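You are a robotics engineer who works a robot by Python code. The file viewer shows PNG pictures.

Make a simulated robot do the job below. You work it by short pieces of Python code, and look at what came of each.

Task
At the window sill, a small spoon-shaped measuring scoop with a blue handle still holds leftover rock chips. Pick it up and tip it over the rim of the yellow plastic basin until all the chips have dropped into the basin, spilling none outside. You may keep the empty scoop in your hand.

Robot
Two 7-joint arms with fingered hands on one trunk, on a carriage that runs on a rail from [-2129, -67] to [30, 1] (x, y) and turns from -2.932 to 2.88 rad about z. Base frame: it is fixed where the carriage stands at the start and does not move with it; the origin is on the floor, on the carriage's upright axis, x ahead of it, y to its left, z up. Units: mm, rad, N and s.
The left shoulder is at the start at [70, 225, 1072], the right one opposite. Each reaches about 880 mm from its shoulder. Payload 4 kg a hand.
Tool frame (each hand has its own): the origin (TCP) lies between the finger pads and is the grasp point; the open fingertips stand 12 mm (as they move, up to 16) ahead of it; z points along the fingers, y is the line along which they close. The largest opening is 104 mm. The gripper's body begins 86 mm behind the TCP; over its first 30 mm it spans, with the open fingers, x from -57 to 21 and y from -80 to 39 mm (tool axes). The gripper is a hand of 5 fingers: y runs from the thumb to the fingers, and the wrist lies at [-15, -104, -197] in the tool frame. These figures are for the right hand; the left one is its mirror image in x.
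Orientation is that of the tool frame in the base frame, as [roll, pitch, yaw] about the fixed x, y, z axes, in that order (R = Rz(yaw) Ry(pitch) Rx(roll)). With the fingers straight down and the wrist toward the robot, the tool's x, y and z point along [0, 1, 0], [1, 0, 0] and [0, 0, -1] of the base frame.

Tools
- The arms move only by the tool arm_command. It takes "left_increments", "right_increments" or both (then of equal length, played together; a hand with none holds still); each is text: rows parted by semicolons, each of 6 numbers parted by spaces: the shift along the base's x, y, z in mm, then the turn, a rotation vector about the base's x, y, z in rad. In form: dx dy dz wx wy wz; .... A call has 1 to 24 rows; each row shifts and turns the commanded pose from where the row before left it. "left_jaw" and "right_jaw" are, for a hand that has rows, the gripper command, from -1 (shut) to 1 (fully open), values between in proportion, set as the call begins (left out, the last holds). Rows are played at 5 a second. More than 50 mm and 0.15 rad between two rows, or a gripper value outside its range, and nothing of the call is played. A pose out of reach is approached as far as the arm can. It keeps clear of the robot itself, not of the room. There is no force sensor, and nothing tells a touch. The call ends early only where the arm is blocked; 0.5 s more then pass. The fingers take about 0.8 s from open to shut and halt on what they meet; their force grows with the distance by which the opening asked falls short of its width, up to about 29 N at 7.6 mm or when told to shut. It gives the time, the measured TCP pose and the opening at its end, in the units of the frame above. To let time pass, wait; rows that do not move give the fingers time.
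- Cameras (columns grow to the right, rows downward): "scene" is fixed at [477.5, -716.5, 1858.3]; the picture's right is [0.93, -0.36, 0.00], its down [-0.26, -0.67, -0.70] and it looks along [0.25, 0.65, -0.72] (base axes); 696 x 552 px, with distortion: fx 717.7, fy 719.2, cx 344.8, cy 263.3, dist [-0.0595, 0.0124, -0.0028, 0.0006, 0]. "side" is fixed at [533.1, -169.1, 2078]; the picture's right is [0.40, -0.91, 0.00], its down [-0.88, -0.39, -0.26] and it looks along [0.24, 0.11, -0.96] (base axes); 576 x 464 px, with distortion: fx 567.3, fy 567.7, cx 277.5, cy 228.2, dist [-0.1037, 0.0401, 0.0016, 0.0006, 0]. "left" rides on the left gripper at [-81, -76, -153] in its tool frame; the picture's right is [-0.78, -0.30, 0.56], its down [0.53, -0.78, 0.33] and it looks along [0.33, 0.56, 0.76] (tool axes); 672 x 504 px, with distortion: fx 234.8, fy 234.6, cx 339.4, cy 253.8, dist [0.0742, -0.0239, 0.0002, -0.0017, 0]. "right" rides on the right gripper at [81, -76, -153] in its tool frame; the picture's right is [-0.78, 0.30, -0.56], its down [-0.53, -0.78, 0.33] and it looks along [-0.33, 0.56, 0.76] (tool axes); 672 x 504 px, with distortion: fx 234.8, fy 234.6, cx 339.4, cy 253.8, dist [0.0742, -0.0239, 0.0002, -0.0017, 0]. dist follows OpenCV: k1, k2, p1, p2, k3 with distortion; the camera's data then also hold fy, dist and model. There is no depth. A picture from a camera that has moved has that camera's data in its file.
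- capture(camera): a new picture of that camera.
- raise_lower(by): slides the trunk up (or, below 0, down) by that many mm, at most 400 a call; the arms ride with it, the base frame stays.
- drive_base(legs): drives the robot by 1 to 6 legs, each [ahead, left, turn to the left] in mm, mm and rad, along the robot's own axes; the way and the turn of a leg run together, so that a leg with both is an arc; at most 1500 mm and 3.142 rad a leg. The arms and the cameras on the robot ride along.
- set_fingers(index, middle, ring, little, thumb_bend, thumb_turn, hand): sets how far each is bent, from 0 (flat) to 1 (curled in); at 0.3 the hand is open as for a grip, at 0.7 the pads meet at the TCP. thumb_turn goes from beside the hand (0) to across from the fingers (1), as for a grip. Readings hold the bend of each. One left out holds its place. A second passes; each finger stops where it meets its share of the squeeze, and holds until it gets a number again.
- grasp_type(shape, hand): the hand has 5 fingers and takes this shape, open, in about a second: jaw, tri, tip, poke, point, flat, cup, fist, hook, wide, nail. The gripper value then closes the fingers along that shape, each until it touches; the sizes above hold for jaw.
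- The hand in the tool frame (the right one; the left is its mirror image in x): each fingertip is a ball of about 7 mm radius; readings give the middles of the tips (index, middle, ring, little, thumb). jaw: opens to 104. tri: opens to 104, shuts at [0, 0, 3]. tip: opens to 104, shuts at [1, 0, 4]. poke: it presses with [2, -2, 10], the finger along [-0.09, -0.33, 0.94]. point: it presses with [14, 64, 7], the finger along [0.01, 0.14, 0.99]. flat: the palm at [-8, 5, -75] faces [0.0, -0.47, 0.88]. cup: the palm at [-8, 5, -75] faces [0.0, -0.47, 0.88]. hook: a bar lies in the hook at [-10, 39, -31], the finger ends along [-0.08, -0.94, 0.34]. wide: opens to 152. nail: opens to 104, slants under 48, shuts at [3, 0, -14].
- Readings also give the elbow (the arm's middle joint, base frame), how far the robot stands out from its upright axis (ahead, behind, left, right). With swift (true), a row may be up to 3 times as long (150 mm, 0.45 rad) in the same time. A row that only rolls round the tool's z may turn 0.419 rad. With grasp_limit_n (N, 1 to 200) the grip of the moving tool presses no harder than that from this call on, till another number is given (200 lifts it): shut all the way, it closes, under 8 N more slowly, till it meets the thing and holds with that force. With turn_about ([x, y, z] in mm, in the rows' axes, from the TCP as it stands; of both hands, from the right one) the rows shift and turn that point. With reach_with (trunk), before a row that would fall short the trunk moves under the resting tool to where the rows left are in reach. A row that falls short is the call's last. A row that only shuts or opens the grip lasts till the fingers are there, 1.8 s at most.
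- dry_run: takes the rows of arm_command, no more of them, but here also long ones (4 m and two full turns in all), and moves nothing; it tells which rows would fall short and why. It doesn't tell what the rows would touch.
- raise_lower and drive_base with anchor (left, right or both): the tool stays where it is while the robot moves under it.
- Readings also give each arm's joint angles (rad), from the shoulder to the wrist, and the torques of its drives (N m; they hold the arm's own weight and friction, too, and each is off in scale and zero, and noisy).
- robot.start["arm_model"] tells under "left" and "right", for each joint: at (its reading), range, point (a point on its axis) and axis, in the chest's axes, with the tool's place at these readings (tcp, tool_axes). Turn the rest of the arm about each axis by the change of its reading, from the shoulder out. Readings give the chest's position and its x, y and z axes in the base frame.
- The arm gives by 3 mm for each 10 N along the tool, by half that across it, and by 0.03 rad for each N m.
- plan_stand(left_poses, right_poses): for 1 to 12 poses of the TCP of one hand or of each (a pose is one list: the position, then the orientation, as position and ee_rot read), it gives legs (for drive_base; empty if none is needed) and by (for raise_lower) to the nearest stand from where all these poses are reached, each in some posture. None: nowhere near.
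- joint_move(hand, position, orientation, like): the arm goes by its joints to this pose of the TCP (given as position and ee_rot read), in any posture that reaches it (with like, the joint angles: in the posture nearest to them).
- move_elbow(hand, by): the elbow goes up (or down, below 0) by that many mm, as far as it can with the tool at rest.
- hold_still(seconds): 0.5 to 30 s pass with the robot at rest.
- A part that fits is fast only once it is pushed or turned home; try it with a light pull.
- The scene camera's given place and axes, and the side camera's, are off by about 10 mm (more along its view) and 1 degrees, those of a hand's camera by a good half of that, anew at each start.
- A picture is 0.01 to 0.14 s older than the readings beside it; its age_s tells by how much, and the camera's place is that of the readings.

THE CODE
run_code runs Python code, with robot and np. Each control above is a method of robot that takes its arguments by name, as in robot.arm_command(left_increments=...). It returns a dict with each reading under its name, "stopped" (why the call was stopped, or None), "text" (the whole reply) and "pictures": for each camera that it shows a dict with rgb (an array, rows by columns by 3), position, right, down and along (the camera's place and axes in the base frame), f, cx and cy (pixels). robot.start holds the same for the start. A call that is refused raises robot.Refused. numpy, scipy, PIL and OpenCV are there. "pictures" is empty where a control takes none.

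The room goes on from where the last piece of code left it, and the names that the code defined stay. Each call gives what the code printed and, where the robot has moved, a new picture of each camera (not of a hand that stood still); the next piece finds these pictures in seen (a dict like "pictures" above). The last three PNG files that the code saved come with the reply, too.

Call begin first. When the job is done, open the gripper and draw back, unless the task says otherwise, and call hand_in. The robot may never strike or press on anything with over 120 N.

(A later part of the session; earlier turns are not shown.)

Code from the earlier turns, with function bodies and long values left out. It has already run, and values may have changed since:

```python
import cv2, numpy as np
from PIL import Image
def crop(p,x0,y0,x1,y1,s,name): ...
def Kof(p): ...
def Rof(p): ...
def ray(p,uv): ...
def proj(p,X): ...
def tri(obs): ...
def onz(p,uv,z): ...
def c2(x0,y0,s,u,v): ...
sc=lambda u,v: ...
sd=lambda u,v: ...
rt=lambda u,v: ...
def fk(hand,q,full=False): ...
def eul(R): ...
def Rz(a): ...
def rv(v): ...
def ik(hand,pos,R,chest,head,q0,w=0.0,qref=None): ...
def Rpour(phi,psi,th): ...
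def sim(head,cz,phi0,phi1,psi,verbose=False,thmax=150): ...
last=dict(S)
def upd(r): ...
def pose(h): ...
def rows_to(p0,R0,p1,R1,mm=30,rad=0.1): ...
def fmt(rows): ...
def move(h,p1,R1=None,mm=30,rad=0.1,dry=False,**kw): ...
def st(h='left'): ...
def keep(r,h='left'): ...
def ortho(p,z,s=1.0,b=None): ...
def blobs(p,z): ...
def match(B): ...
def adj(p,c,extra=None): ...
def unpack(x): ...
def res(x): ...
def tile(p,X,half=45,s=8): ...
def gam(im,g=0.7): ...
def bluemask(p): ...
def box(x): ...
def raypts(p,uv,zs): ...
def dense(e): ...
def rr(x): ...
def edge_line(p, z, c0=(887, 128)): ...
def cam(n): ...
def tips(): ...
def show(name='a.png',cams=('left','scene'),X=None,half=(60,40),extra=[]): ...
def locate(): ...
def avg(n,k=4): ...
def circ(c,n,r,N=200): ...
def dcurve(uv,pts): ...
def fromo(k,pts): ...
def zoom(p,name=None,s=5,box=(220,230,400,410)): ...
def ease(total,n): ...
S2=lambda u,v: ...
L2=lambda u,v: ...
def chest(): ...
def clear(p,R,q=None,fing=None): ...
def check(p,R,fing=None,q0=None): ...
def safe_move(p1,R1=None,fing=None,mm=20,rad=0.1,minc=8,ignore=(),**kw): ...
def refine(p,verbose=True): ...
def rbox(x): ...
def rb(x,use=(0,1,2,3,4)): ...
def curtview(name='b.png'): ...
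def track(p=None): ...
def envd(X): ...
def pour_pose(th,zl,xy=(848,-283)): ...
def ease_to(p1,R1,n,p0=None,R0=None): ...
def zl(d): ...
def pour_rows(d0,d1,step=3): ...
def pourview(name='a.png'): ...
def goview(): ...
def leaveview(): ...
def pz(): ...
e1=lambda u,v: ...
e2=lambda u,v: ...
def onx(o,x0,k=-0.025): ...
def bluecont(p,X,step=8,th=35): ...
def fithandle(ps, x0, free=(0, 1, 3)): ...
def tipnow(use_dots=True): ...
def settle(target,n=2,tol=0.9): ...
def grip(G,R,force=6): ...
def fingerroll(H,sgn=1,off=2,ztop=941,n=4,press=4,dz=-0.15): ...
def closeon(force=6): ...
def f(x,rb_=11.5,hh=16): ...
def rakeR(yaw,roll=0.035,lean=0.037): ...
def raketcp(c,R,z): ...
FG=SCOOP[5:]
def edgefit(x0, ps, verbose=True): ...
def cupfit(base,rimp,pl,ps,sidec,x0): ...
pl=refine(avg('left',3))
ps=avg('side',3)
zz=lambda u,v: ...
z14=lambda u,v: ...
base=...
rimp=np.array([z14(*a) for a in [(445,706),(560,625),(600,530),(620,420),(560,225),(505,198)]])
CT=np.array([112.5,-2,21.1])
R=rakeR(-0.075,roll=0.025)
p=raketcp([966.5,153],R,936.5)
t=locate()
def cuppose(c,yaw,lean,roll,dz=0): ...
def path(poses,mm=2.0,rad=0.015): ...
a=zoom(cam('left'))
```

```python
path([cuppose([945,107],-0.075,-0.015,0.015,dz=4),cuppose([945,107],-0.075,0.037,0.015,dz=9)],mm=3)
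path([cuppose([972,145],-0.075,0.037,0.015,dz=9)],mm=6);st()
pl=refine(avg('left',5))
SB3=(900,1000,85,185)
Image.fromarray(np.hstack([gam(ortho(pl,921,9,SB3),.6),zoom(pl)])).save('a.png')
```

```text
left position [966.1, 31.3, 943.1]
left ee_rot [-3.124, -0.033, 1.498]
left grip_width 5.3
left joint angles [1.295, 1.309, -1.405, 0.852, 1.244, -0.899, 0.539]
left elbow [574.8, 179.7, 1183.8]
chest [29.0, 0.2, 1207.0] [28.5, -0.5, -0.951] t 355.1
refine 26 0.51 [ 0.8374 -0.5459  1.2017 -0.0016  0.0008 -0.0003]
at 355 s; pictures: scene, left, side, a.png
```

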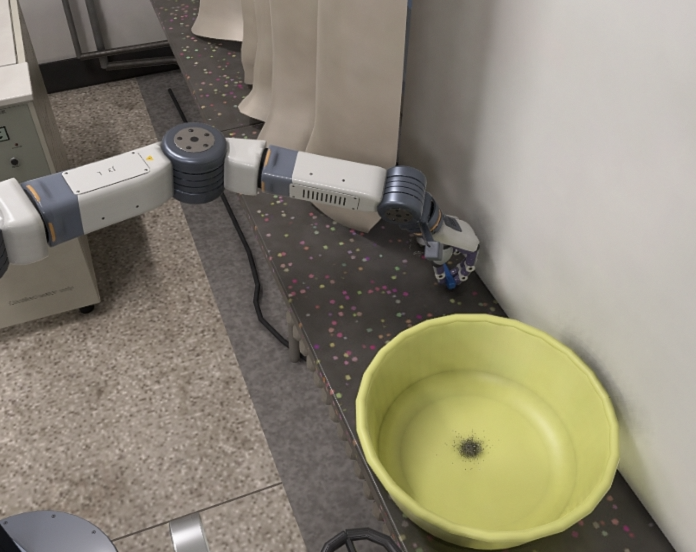

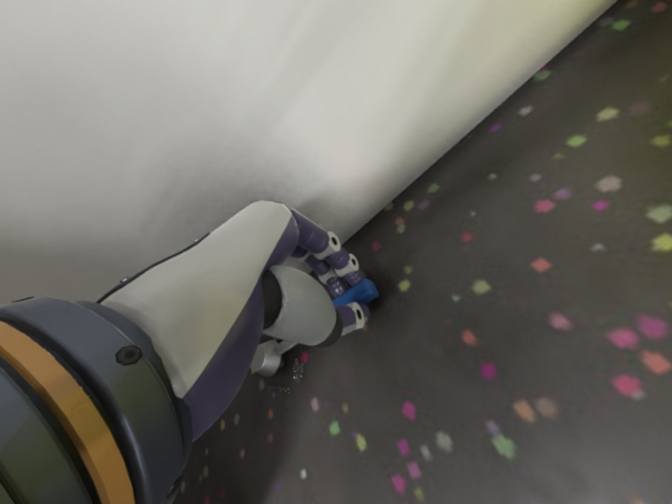

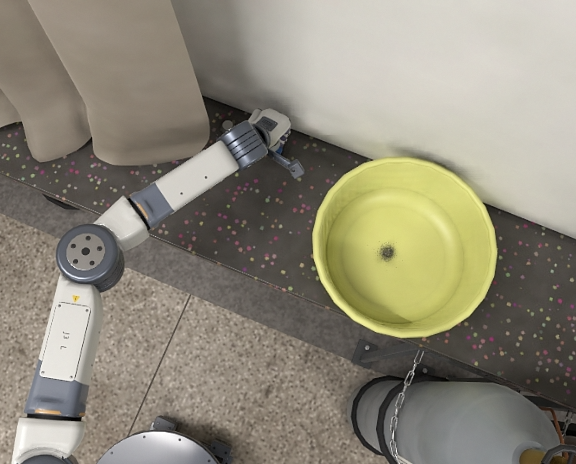

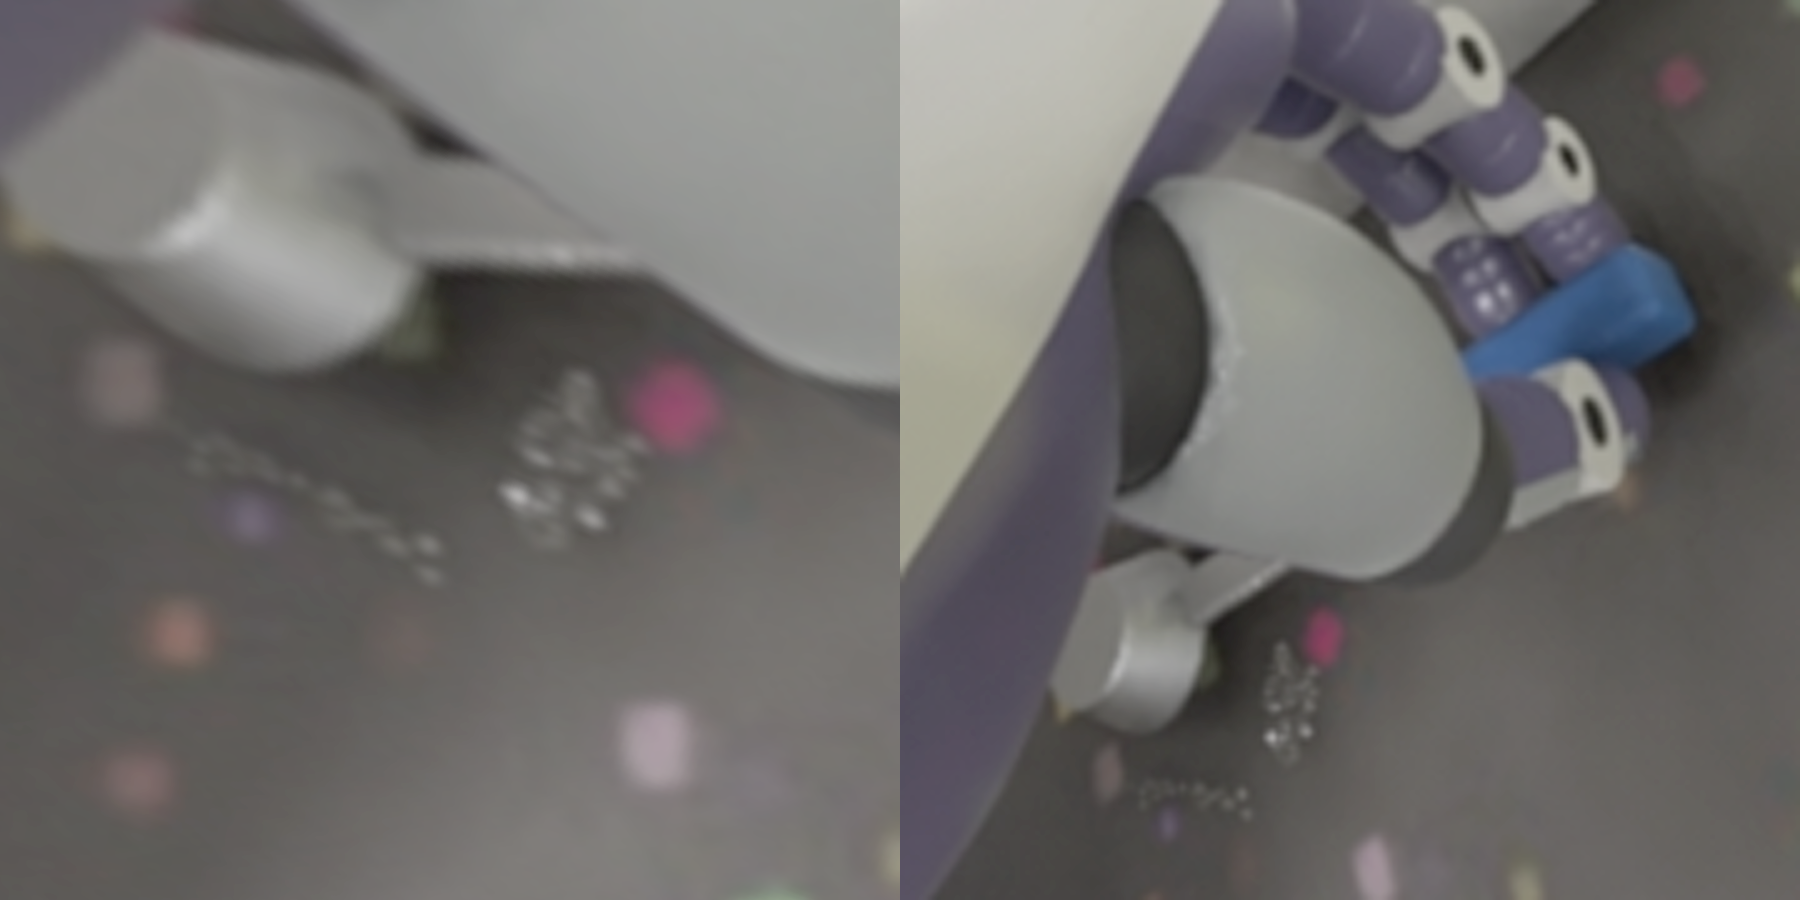

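```python
CT=np.array([114,-3,21.3])
p,R=cuppose([944,157],-0.05,0.037,0.02,dz=9);print(check(p,R,FG)[1:],check(*cuppose([943,150],-0.05,0.0,0.02),FG)[1:])
path([(p,R)],mm=5);settle(p,1)
path([cuppose([944,157],-0.05,0.037,0.02)],mm=2.5);a=zoom(cam('left'));print(last['left_position'],last['left_grip_width'])
path([cuppose([943,150],-0.05,0.0,0.02),cuppose([942,141],-0.05,-0.03,0.02),cuppose([942,131],-0.05,-0.04,0.015),cuppose([949,116],-0.05,-0.04,0.015)]);st()
Image.fromarray(np.hstack([a,zoom(avg('left',3))])).save('a.png')
```

```text
(np.float64(0.0), {'sill': 11.0, 'wall': 36.0, 'curt': 23.0, 'basin': 68.0, 'cyl': 427.0, 'reg': 533.0}) (np.float64(0.0), {'sill': 7.0, 'wall': 37.0, 'curt': 22.0, 'basin': 67.0, 'cyl': 427.0, 'reg': 533.0})
n 34 rms 0.42 tcp by dots [941.813   42.0268 944.9364] reading [941.3  42.4 944.3] drot [-0.0018  0.      0.0033]
[942.0, 42.6, 935.9] 5.6
left position [945.9, 2.2, 945.7]
left ee_rot [-3.13, 0.041, 1.515]
left grip_width 5.3
left joint angles [1.258, 1.351, -1.384, 0.998, 1.216, -0.89, 0.702]
left elbow [570.5, 193.6, 1188.3]
chest [28.7, 1.4, 1211.3] [28.5, -0.5, -0.951] t 363.3
at 363 s; pictures: scene, left, side, a.png
```

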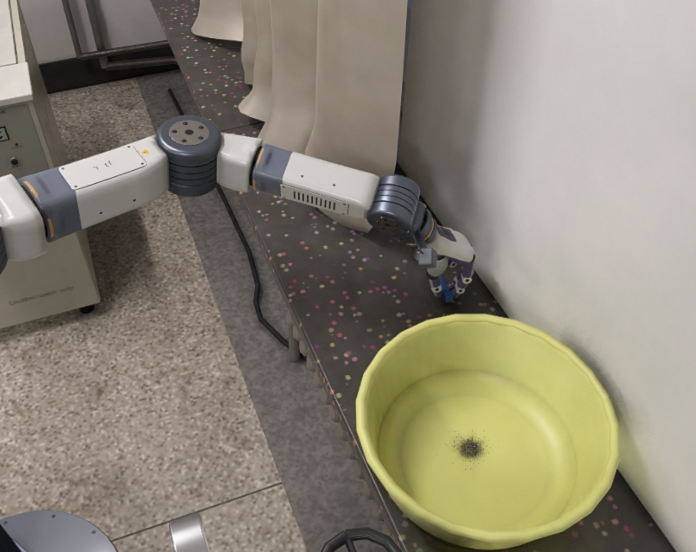

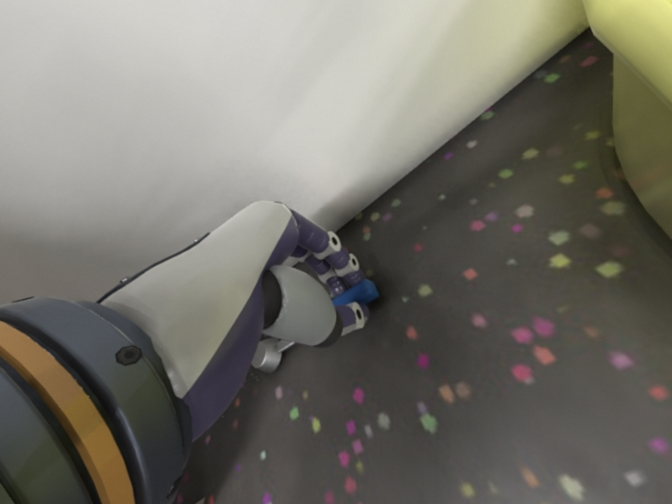

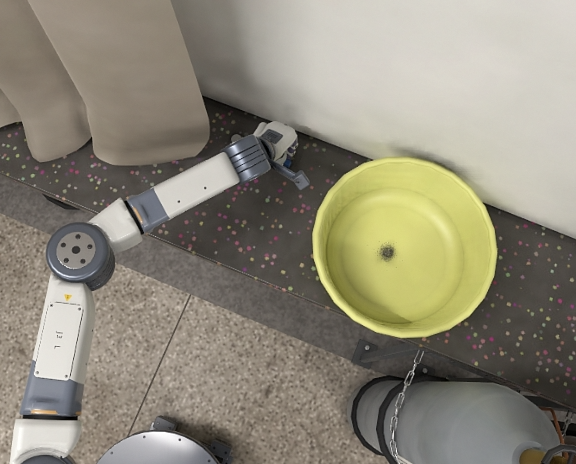

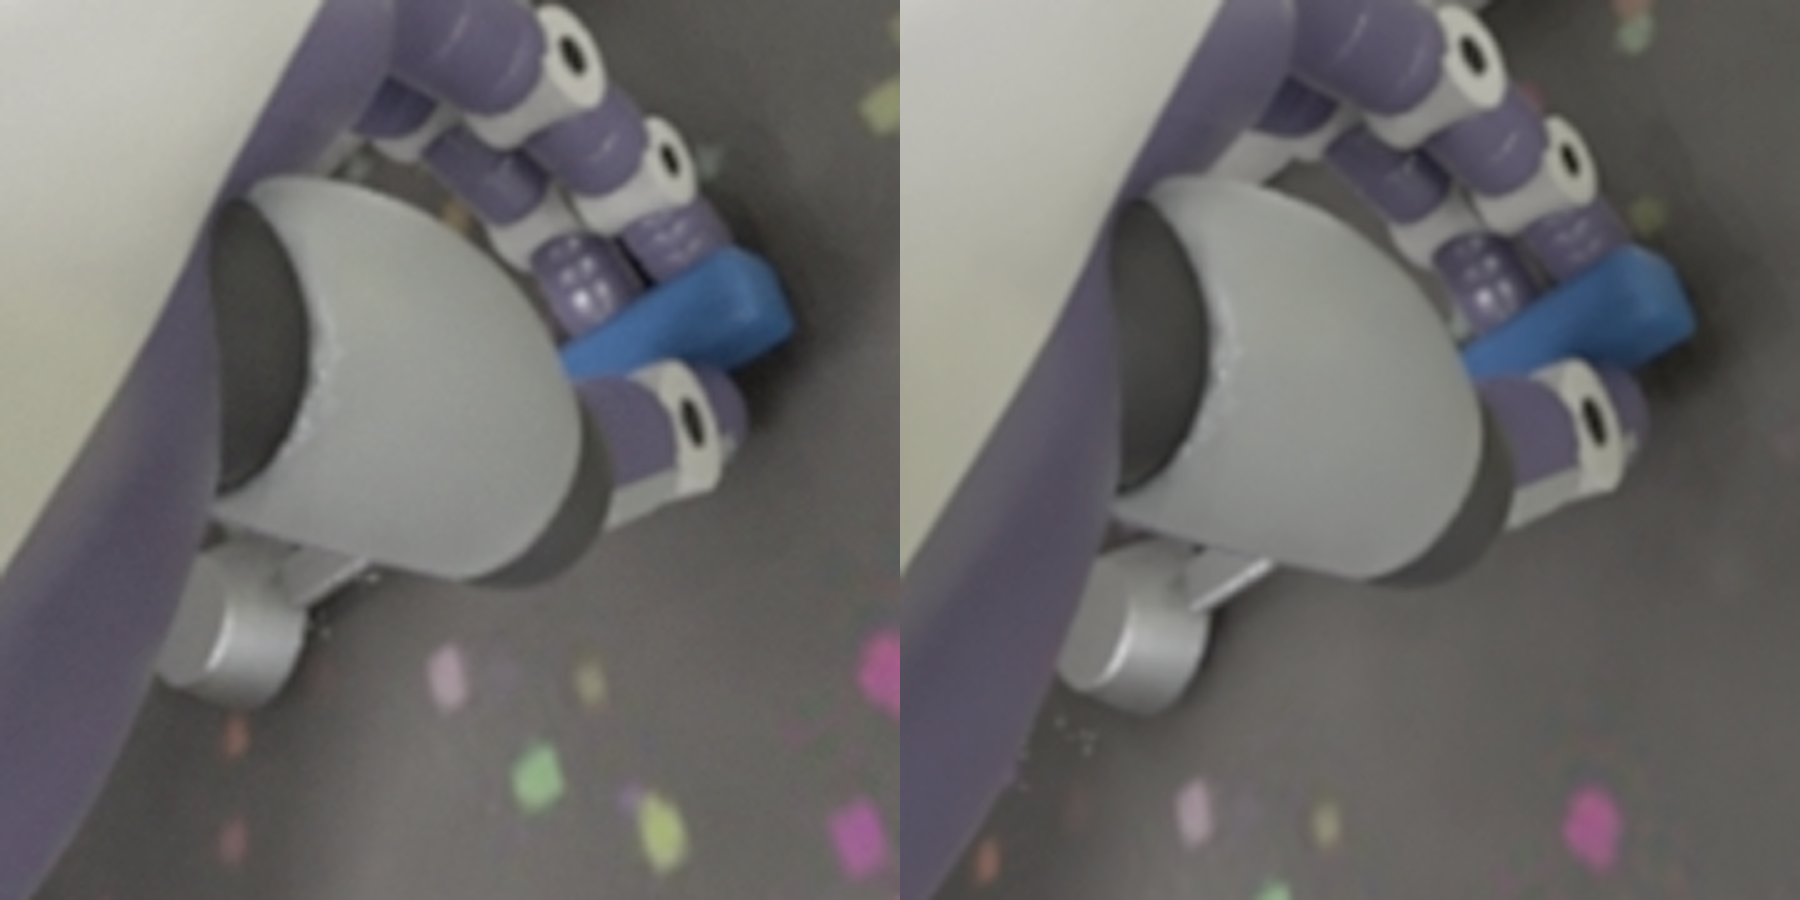

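```python
plc=refine(avg('left',3));posec=pose('left');zoom(plc,'b.png',s=14,box=(240,325,305,390))
path([cuppose([950,117],-0.05,-0.02,0.015,dz=5),cuppose([950,117],-0.075,0.037,0.015,dz=10)],mm=3)
path([cuppose([976,153],-0.095,0.037,0.015,dz=10)],mm=6);st()
pl=refine(avg('left',5))
Image.fromarray(np.hstack([gam(ortho(pl,921,9,SB3),.6),zoom(pl)])).save('a.png')
```

```text
refine 27 0.14 [-0.3582 -0.5236  0.6158 -0.0006 -0.001   0.0006]
left position [970.4, 37.8, 944.2]
left ee_rot [-3.127, -0.04, 1.478]
left grip_width 4.9
left joint angles [1.269, 1.309, -1.351, 0.829, 1.246, -0.902, 0.482]
left elbow [575.8, 177.5, 1174.6]
chest [29.5, -0.0, 1204.0] [28.5, -0.5, -0.951] t 370.4
refine 25 0.49 [ 0.8664  0.559   1.0461 -0.0005 -0.0005  0.0007]
at 370 s; pictures: scene, left, side, b.png, a.png
```

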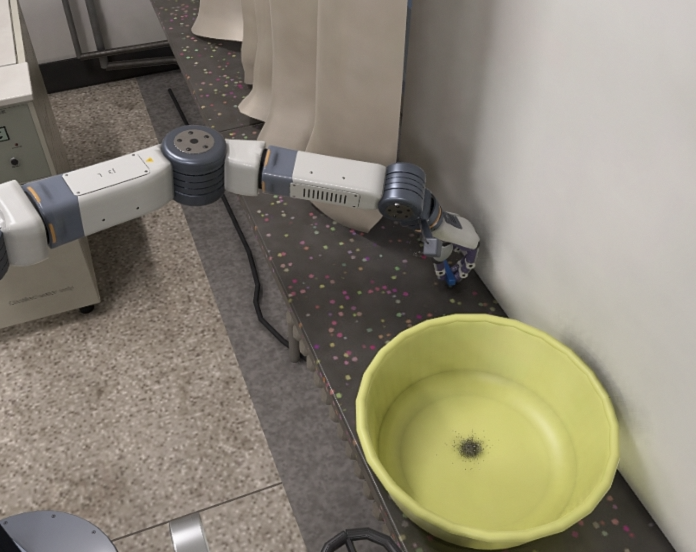

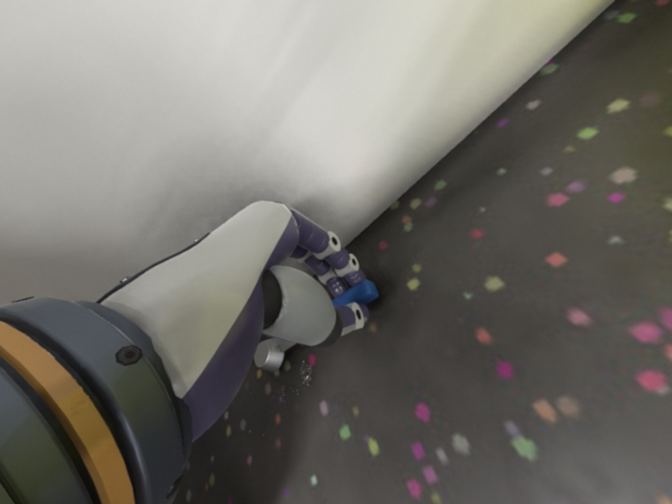

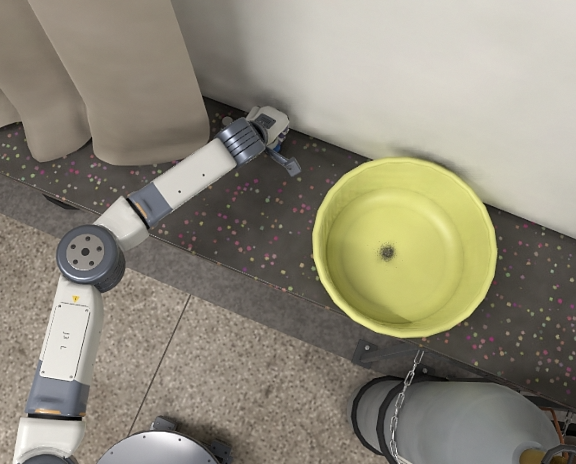

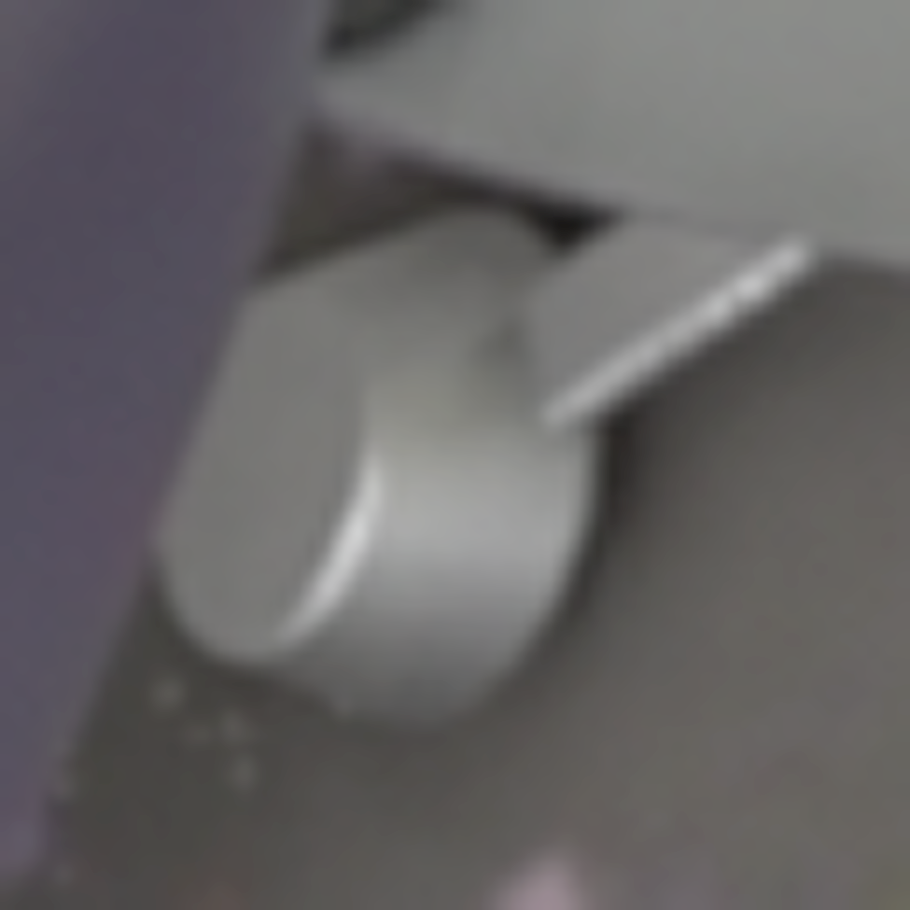

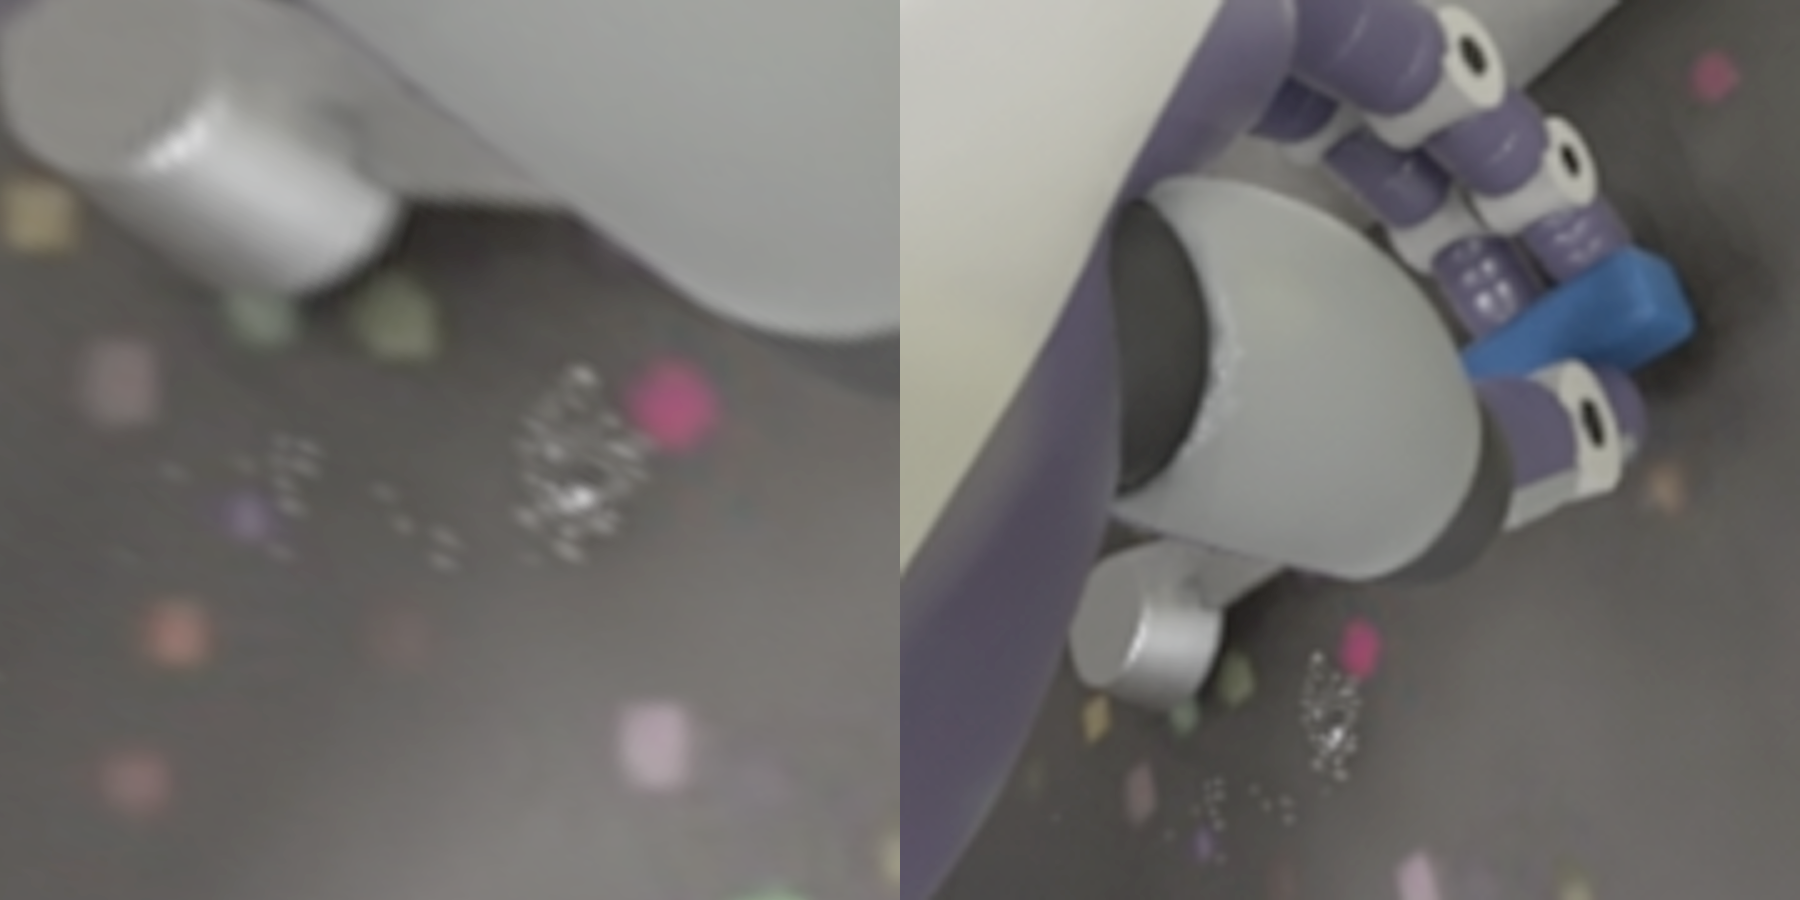

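```python
path([cuppose([965,100],-0.075,0.037,0.0,dz=10),cuppose([912,92],-0.075,0.037,0.0,dz=8)],mm=8)
p,R=cuppose([912,92],-0.075,0.03,0.0);p[2]=933;path([(p,R)],mm=2.5)
r=upd(robot.arm_command(left_increments='0 0 0 0 0 0;0 0 0 0 0 0',left_jaw=-0.4))
r=upd(robot.arm_command(left_increments=fmt([np.r_[0,0,1.5,0,0,0]]*2)));st()
H=fithandle([avg('scene',2)],[906,0,926.5,-0.08,74.8,14.6,13.2,0.0,0,3.3],free=(0,3))
show(half=(70,42))
```

```text
left position [907.2, -21.8, 935.1]
left ee_rot [3.141, -0.027, 1.495]
left grip_width 31.8
left joint angles [1.22, 1.393, -1.363, 1.234, 1.042, -0.981, 0.899]
left elbow [565.3, 207.2, 1182.0]
chest [29.5, -0.0, 1204.0] [28.5, -0.5, -0.951] t 377.3
handle [909.137   0.    926.5    -0.156  74.8    14.6    13.2     0.      0.      3.3  ] mad 1.25
at 377 s; pictures: scene, left, side, a.png
```

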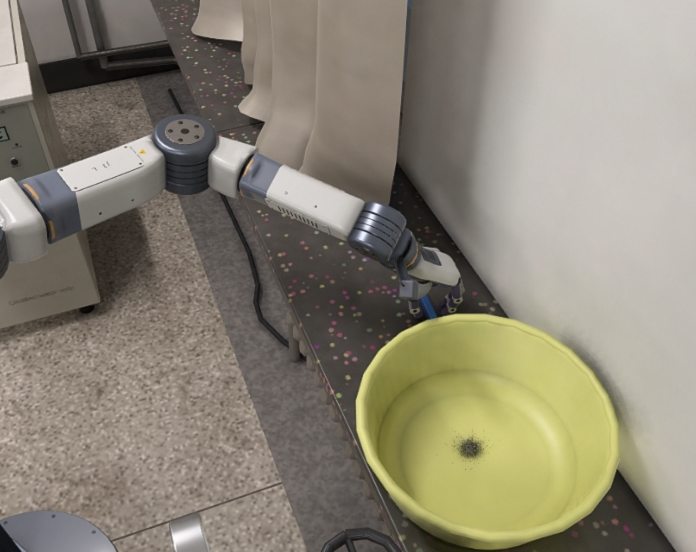

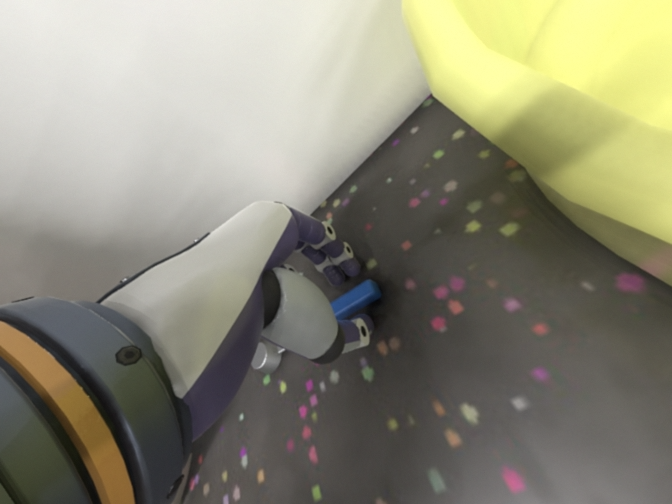

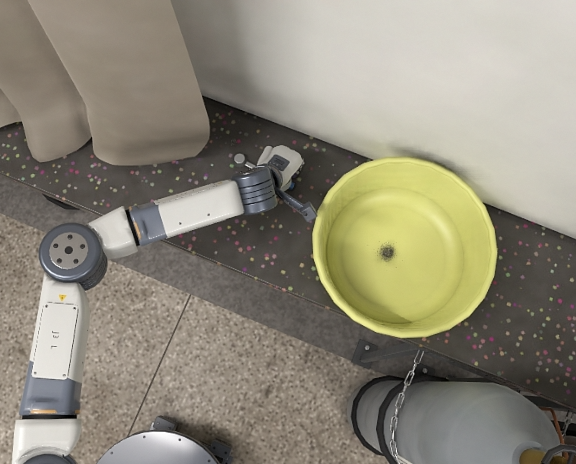

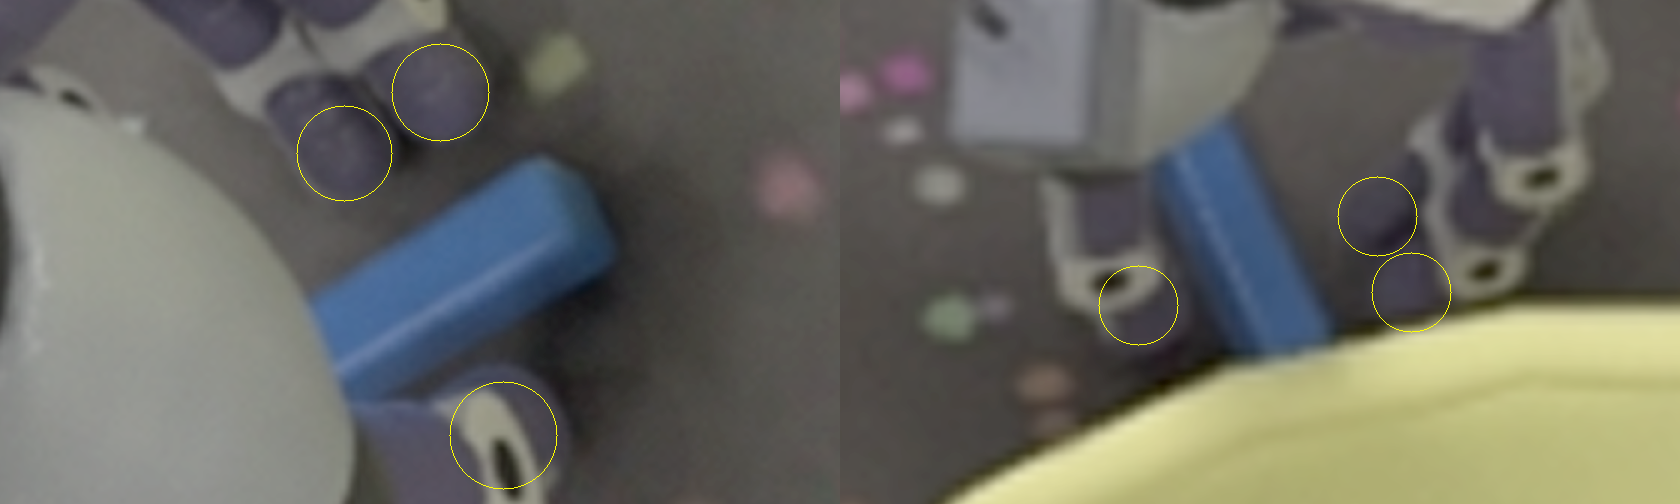

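```python
def touchdown(zmin=930,n=7):
    T0=np.array(last['left_joint torques'])
    for k in range(n):
        upd(robot.arm_command(left_increments=fmt([np.r_[0,0,-0.6,0,0,0]]*2)));dT=np.array(last['left_joint torques'])-T0;print(last['left_position'],dT.round(1))
        if dT[0]+dT[2]<-2.2 or last['left_position'][2]<zmin: break
R=rakeR(-0.075,0.0,0.0)
r=move('left',[907.5,-9,935.5],R,mm=3,rad=.02);settle([907.3,-9,934.5],1)
touchdown();closeon(5)
a=cam('left');ps=avg('side',2);pa=pose('left');t=locate();zoom(a,'a.png')
```

```text
n 38 rms 0.37 tcp by dots [907.8525 -10.5899 934.55  ] reading [907.5  -9.7 935.3] drot [-0.0016  0.0011 -0.0001]
[907.2, -7.3, 934.7] [-0.1 -0.8  0.  -0.4 -0.2 -0.   0. ]
[905.6, -7.8, 932.6] [ 0.  -0.5  0.1  0.  -0.1 -0.1  0. ]
[905.6, -7.9, 932.1] [-0.5 -0.8 -0.3 -0.2 -0.1 -0.2  0. ]
[905.6, -8.6, 932.9] [-1.2  0.6 -0.7 -0.4 -0.1 -0.4 -0. ]
[907.1, -8.6, 932.1] [-1.9 -0.2 -1.7 -0.   0.  -0.4 -0. ]
grip [906.8, -8.1, 931.3] 14.3 [[-8.3, 13.1, 4.4], [8.3, 12.4, 2.9], [26.4, -5.1, -64.1], [37.2, -7.2, -68.7], [-0.4, -13.6, 2.7]]
n 37 rms 0.12 tcp by dots [906.9888  -8.5519 931.3657] reading [906.8  -8.1 931.3] drot [ 0.0002 -0.0003  0.0008]
at 387 s; pictures: scene, left, side, a.png
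```

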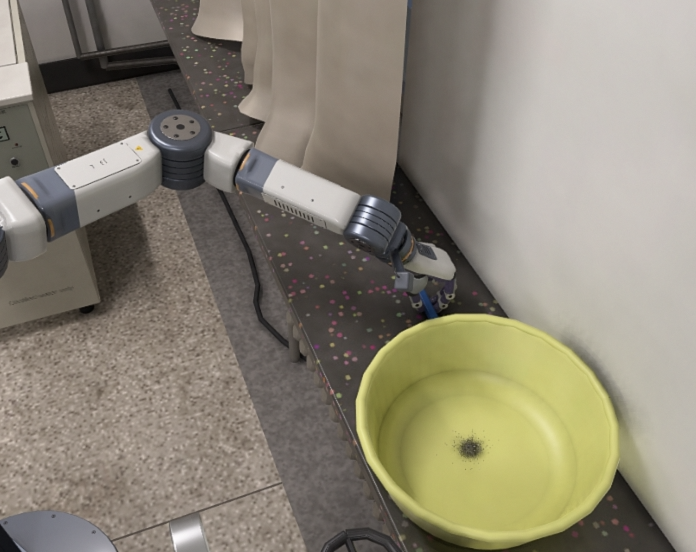

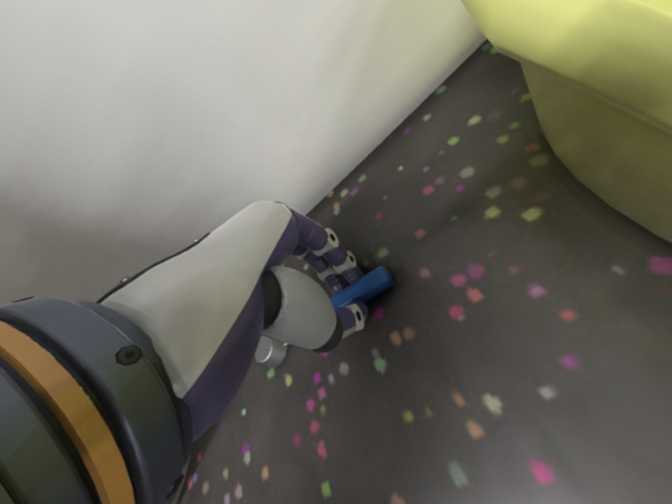

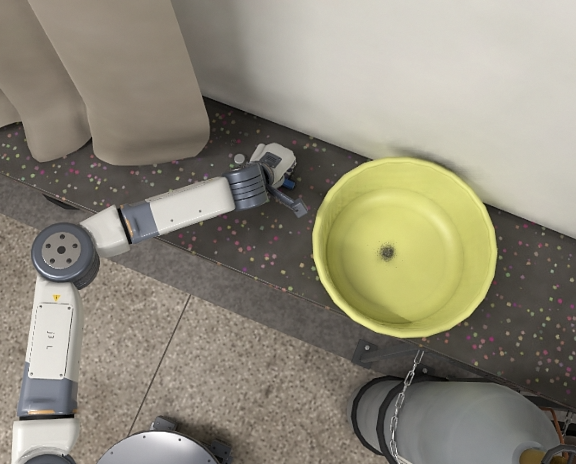

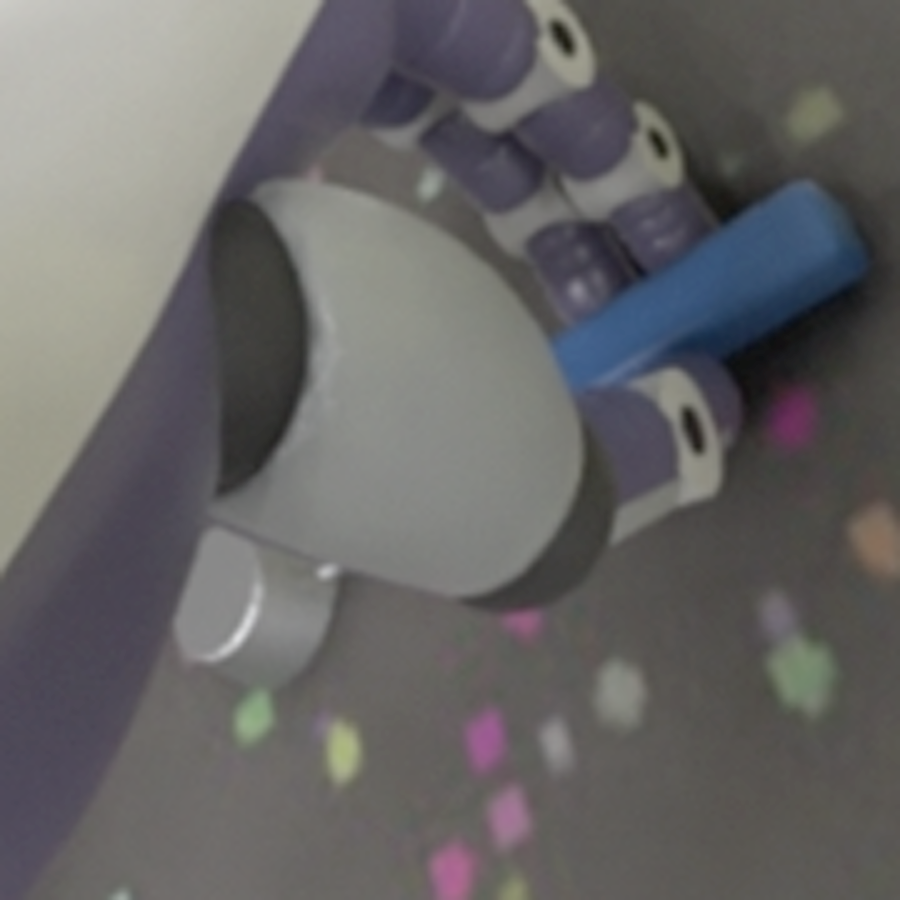

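```python
ar=refine(a);cb=onz(ar,c2(220,230,5,220,593),934.7);print(cb)
CT=pa[1].T@(np.r_[cb[:2],920.4]-t);print(CT)
r=upd(robot.arm_command(left_increments='0 0 1 0 0 0;0 0 1 0 0 0',left_jaw=-1,grasp_limit_n=5));r=upd(robot.hold_still(seconds=1.5));print(last['left_grip_width'],last['left_fingertips'],last['left_position'])
r=upd(robot.arm_command(left_increments=fmt([np.r_[0,0,2.5,0,0,0]]*5)));print(last['left_grip_width'],last['left_position'])
b=cam('left')
p,R=cuppose([943,154],-0.05,0.02,0.0,dz=11);print(p,check(p,R,FG)[1:],check(*cuppose([943,150],-0.05,-0.06,0.0),FG)[1:])
Image.fromarray(np.hstack([zoom(a),zoom(b)])).save('a.png')
```

```text
refine 37 0.16 [ 0.1985 -0.5615  0.0312  0.0002 -0.0003  0.0008]
[913.   88.  934.7]
[96.6965 -1.324  11.255 ]
15.7 [[-8.3, 13.1, 4.4], [8.3, 12.4, 2.9], [26.4, -5.1, -64.1], [37.2, -7.2, -68.7], [-1.4, -12.8, 2.4]] [906.7, -8.1, 931.4]
15.7 [907.0, -7.2, 943.2]
[939.4792  57.1527 938.8992] (np.float64(0.0), {'sill': 6.0, 'wall': 38.0, 'curt': 7.0, 'basin': 80.0, 'cyl': 440.0, 'reg': 545.0}) (np.float64(0.0), {'sill': 4.0, 'wall': 37.0, 'curt': -1.0, 'basin': 90.0, 'cyl': 449.0, 'reg': 551.0})
at 390 s; pictures: scene, left, side, a.png
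```

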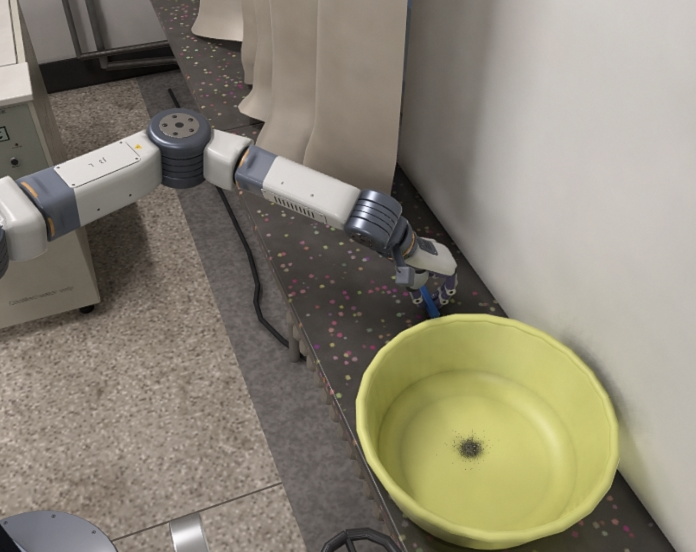

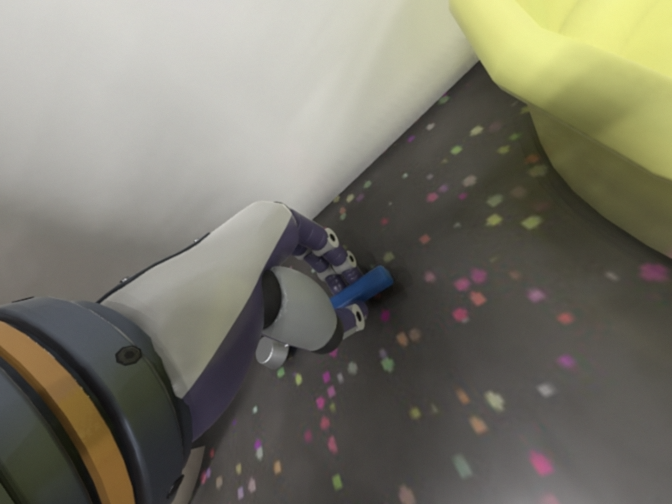

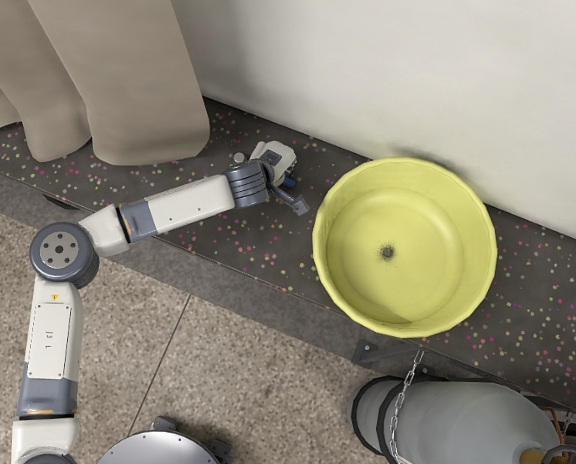

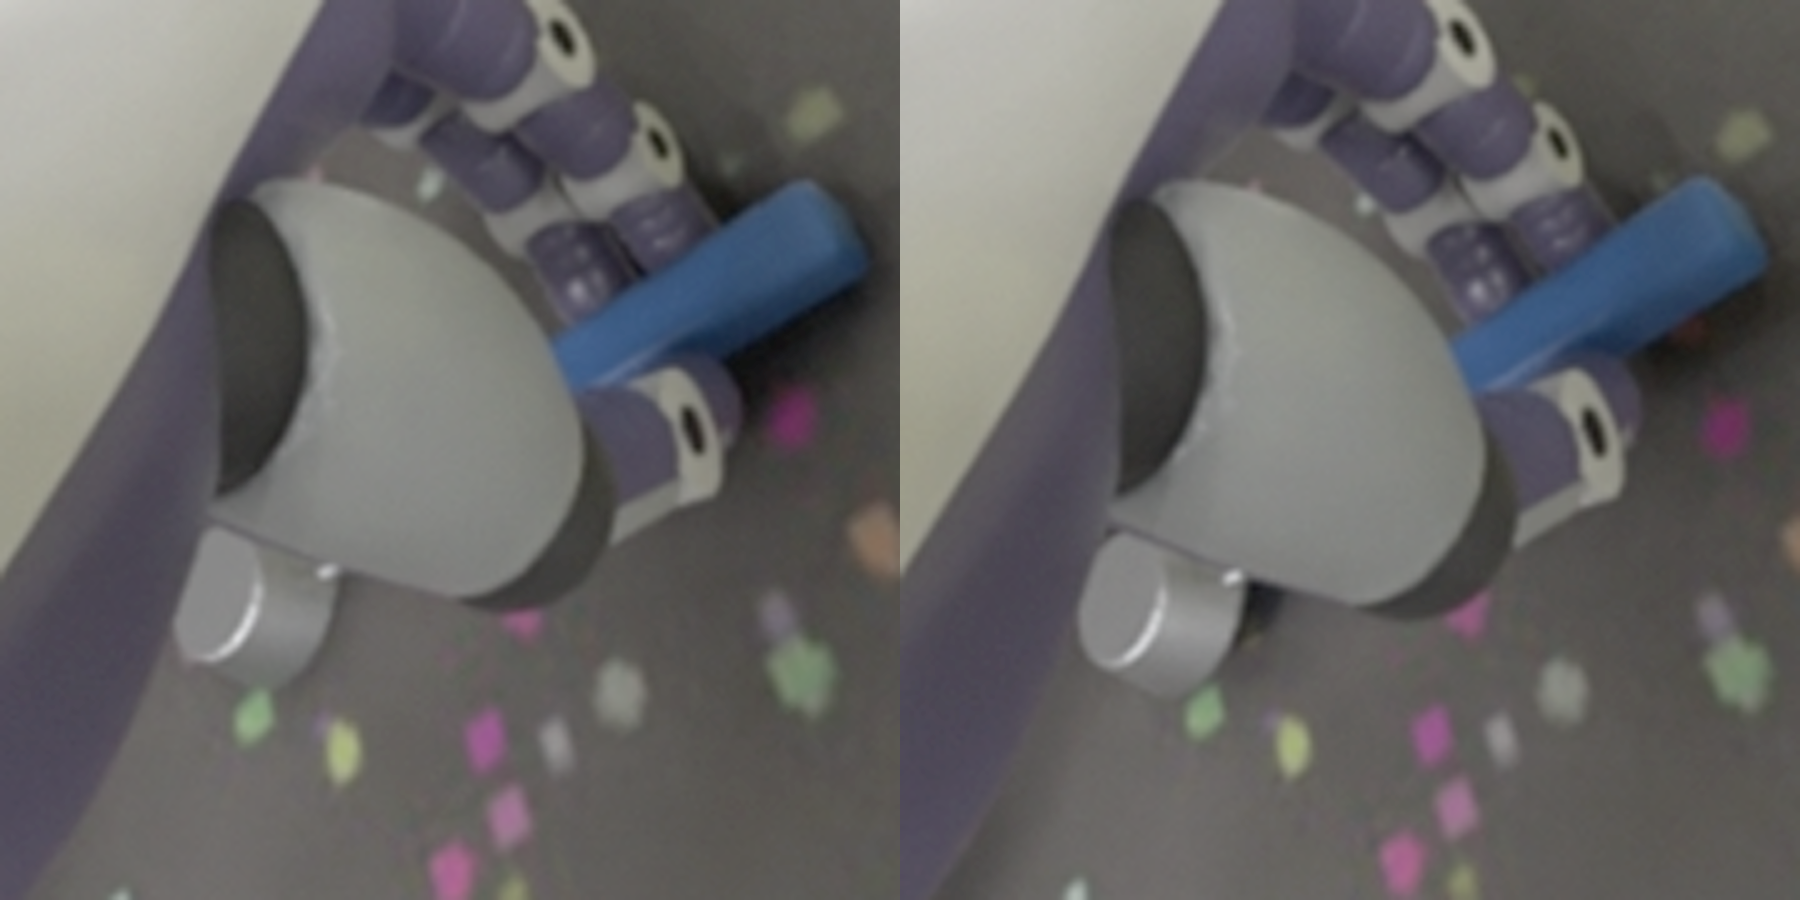

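```python
CT=np.array([96.7,-1.3,11.25])
def cuppose(c,yaw,lean,roll,dz=0):
    R=rakeR(yaw,roll,lean);p=np.array([c[0],c[1],0.])-R@CT
    tip=CT+[16,0,-0.4];p[2]=919.8+dz-(R@tip)[2];return p,R
Y=0.12
for c,l in(([943,155],-0.04),([942,143],-0.09)): print(cuppose(c,Y,l,0)[0],check(*cuppose(c,Y,l,0),FG)[1:])
path([cuppose([940,105],Y,0.0,0,dz=13)],mm=6,rad=.03)
p,R=cuppose([943,155],Y,-0.04,0,dz=9);path([(p,R)],mm=5);settle(p,1);curtview()
path([cuppose([943,155],Y,-0.04,0)],mm=2.5);a=zoom(cam('left'));print(last['left_position'],last['left_grip_width'])
path([cuppose([942,143],Y,-0.09,0),cuppose([942,131],Y,-0.09,0),cuppose([949,117],Y,-0.09,0)]);st()
Image.fromarray(np.hstack([a,zoom(avg('left',3))])).save('a.png')
```

```text
[955.8037  59.6745 935.1481] (np.float64(0.0), {'sill': 2.0, 'wall': 21.0, 'curt': 6.0, 'basin': 81.0, 'cyl': 455.0, 'reg': 562.0})
[954.6989  48.5434 940.7354] (np.float64(0.0), {'sill': 7.0, 'wall': 23.0, 'curt': 8.0, 'basin': 83.0, 'cyl': 451.0, 'reg': 556.0})
n 30 rms 0.55 tcp by dots [956.4446  60.549  946.2196] reading [955.6  61.4 945.6] drot [-0.0021  0.0009 -0.0014]
[955.7, 58.6, 936.9] 15.7
left position [963.3, 21.6, 938.8]
left ee_rot [3.135, 0.094, 1.699]
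left grip_width 14.6
left joint angles [1.178, 1.337, -1.292, 0.939, 1.14, -0.897, 0.874]
left elbow [573.1, 191.1, 1176.7]
chest [28.6, 0.3, 1209.4] [28.5, -0.5, -0.951] t 402.0
at 402 s; pictures: scene, left, side, b.png, a.png
```

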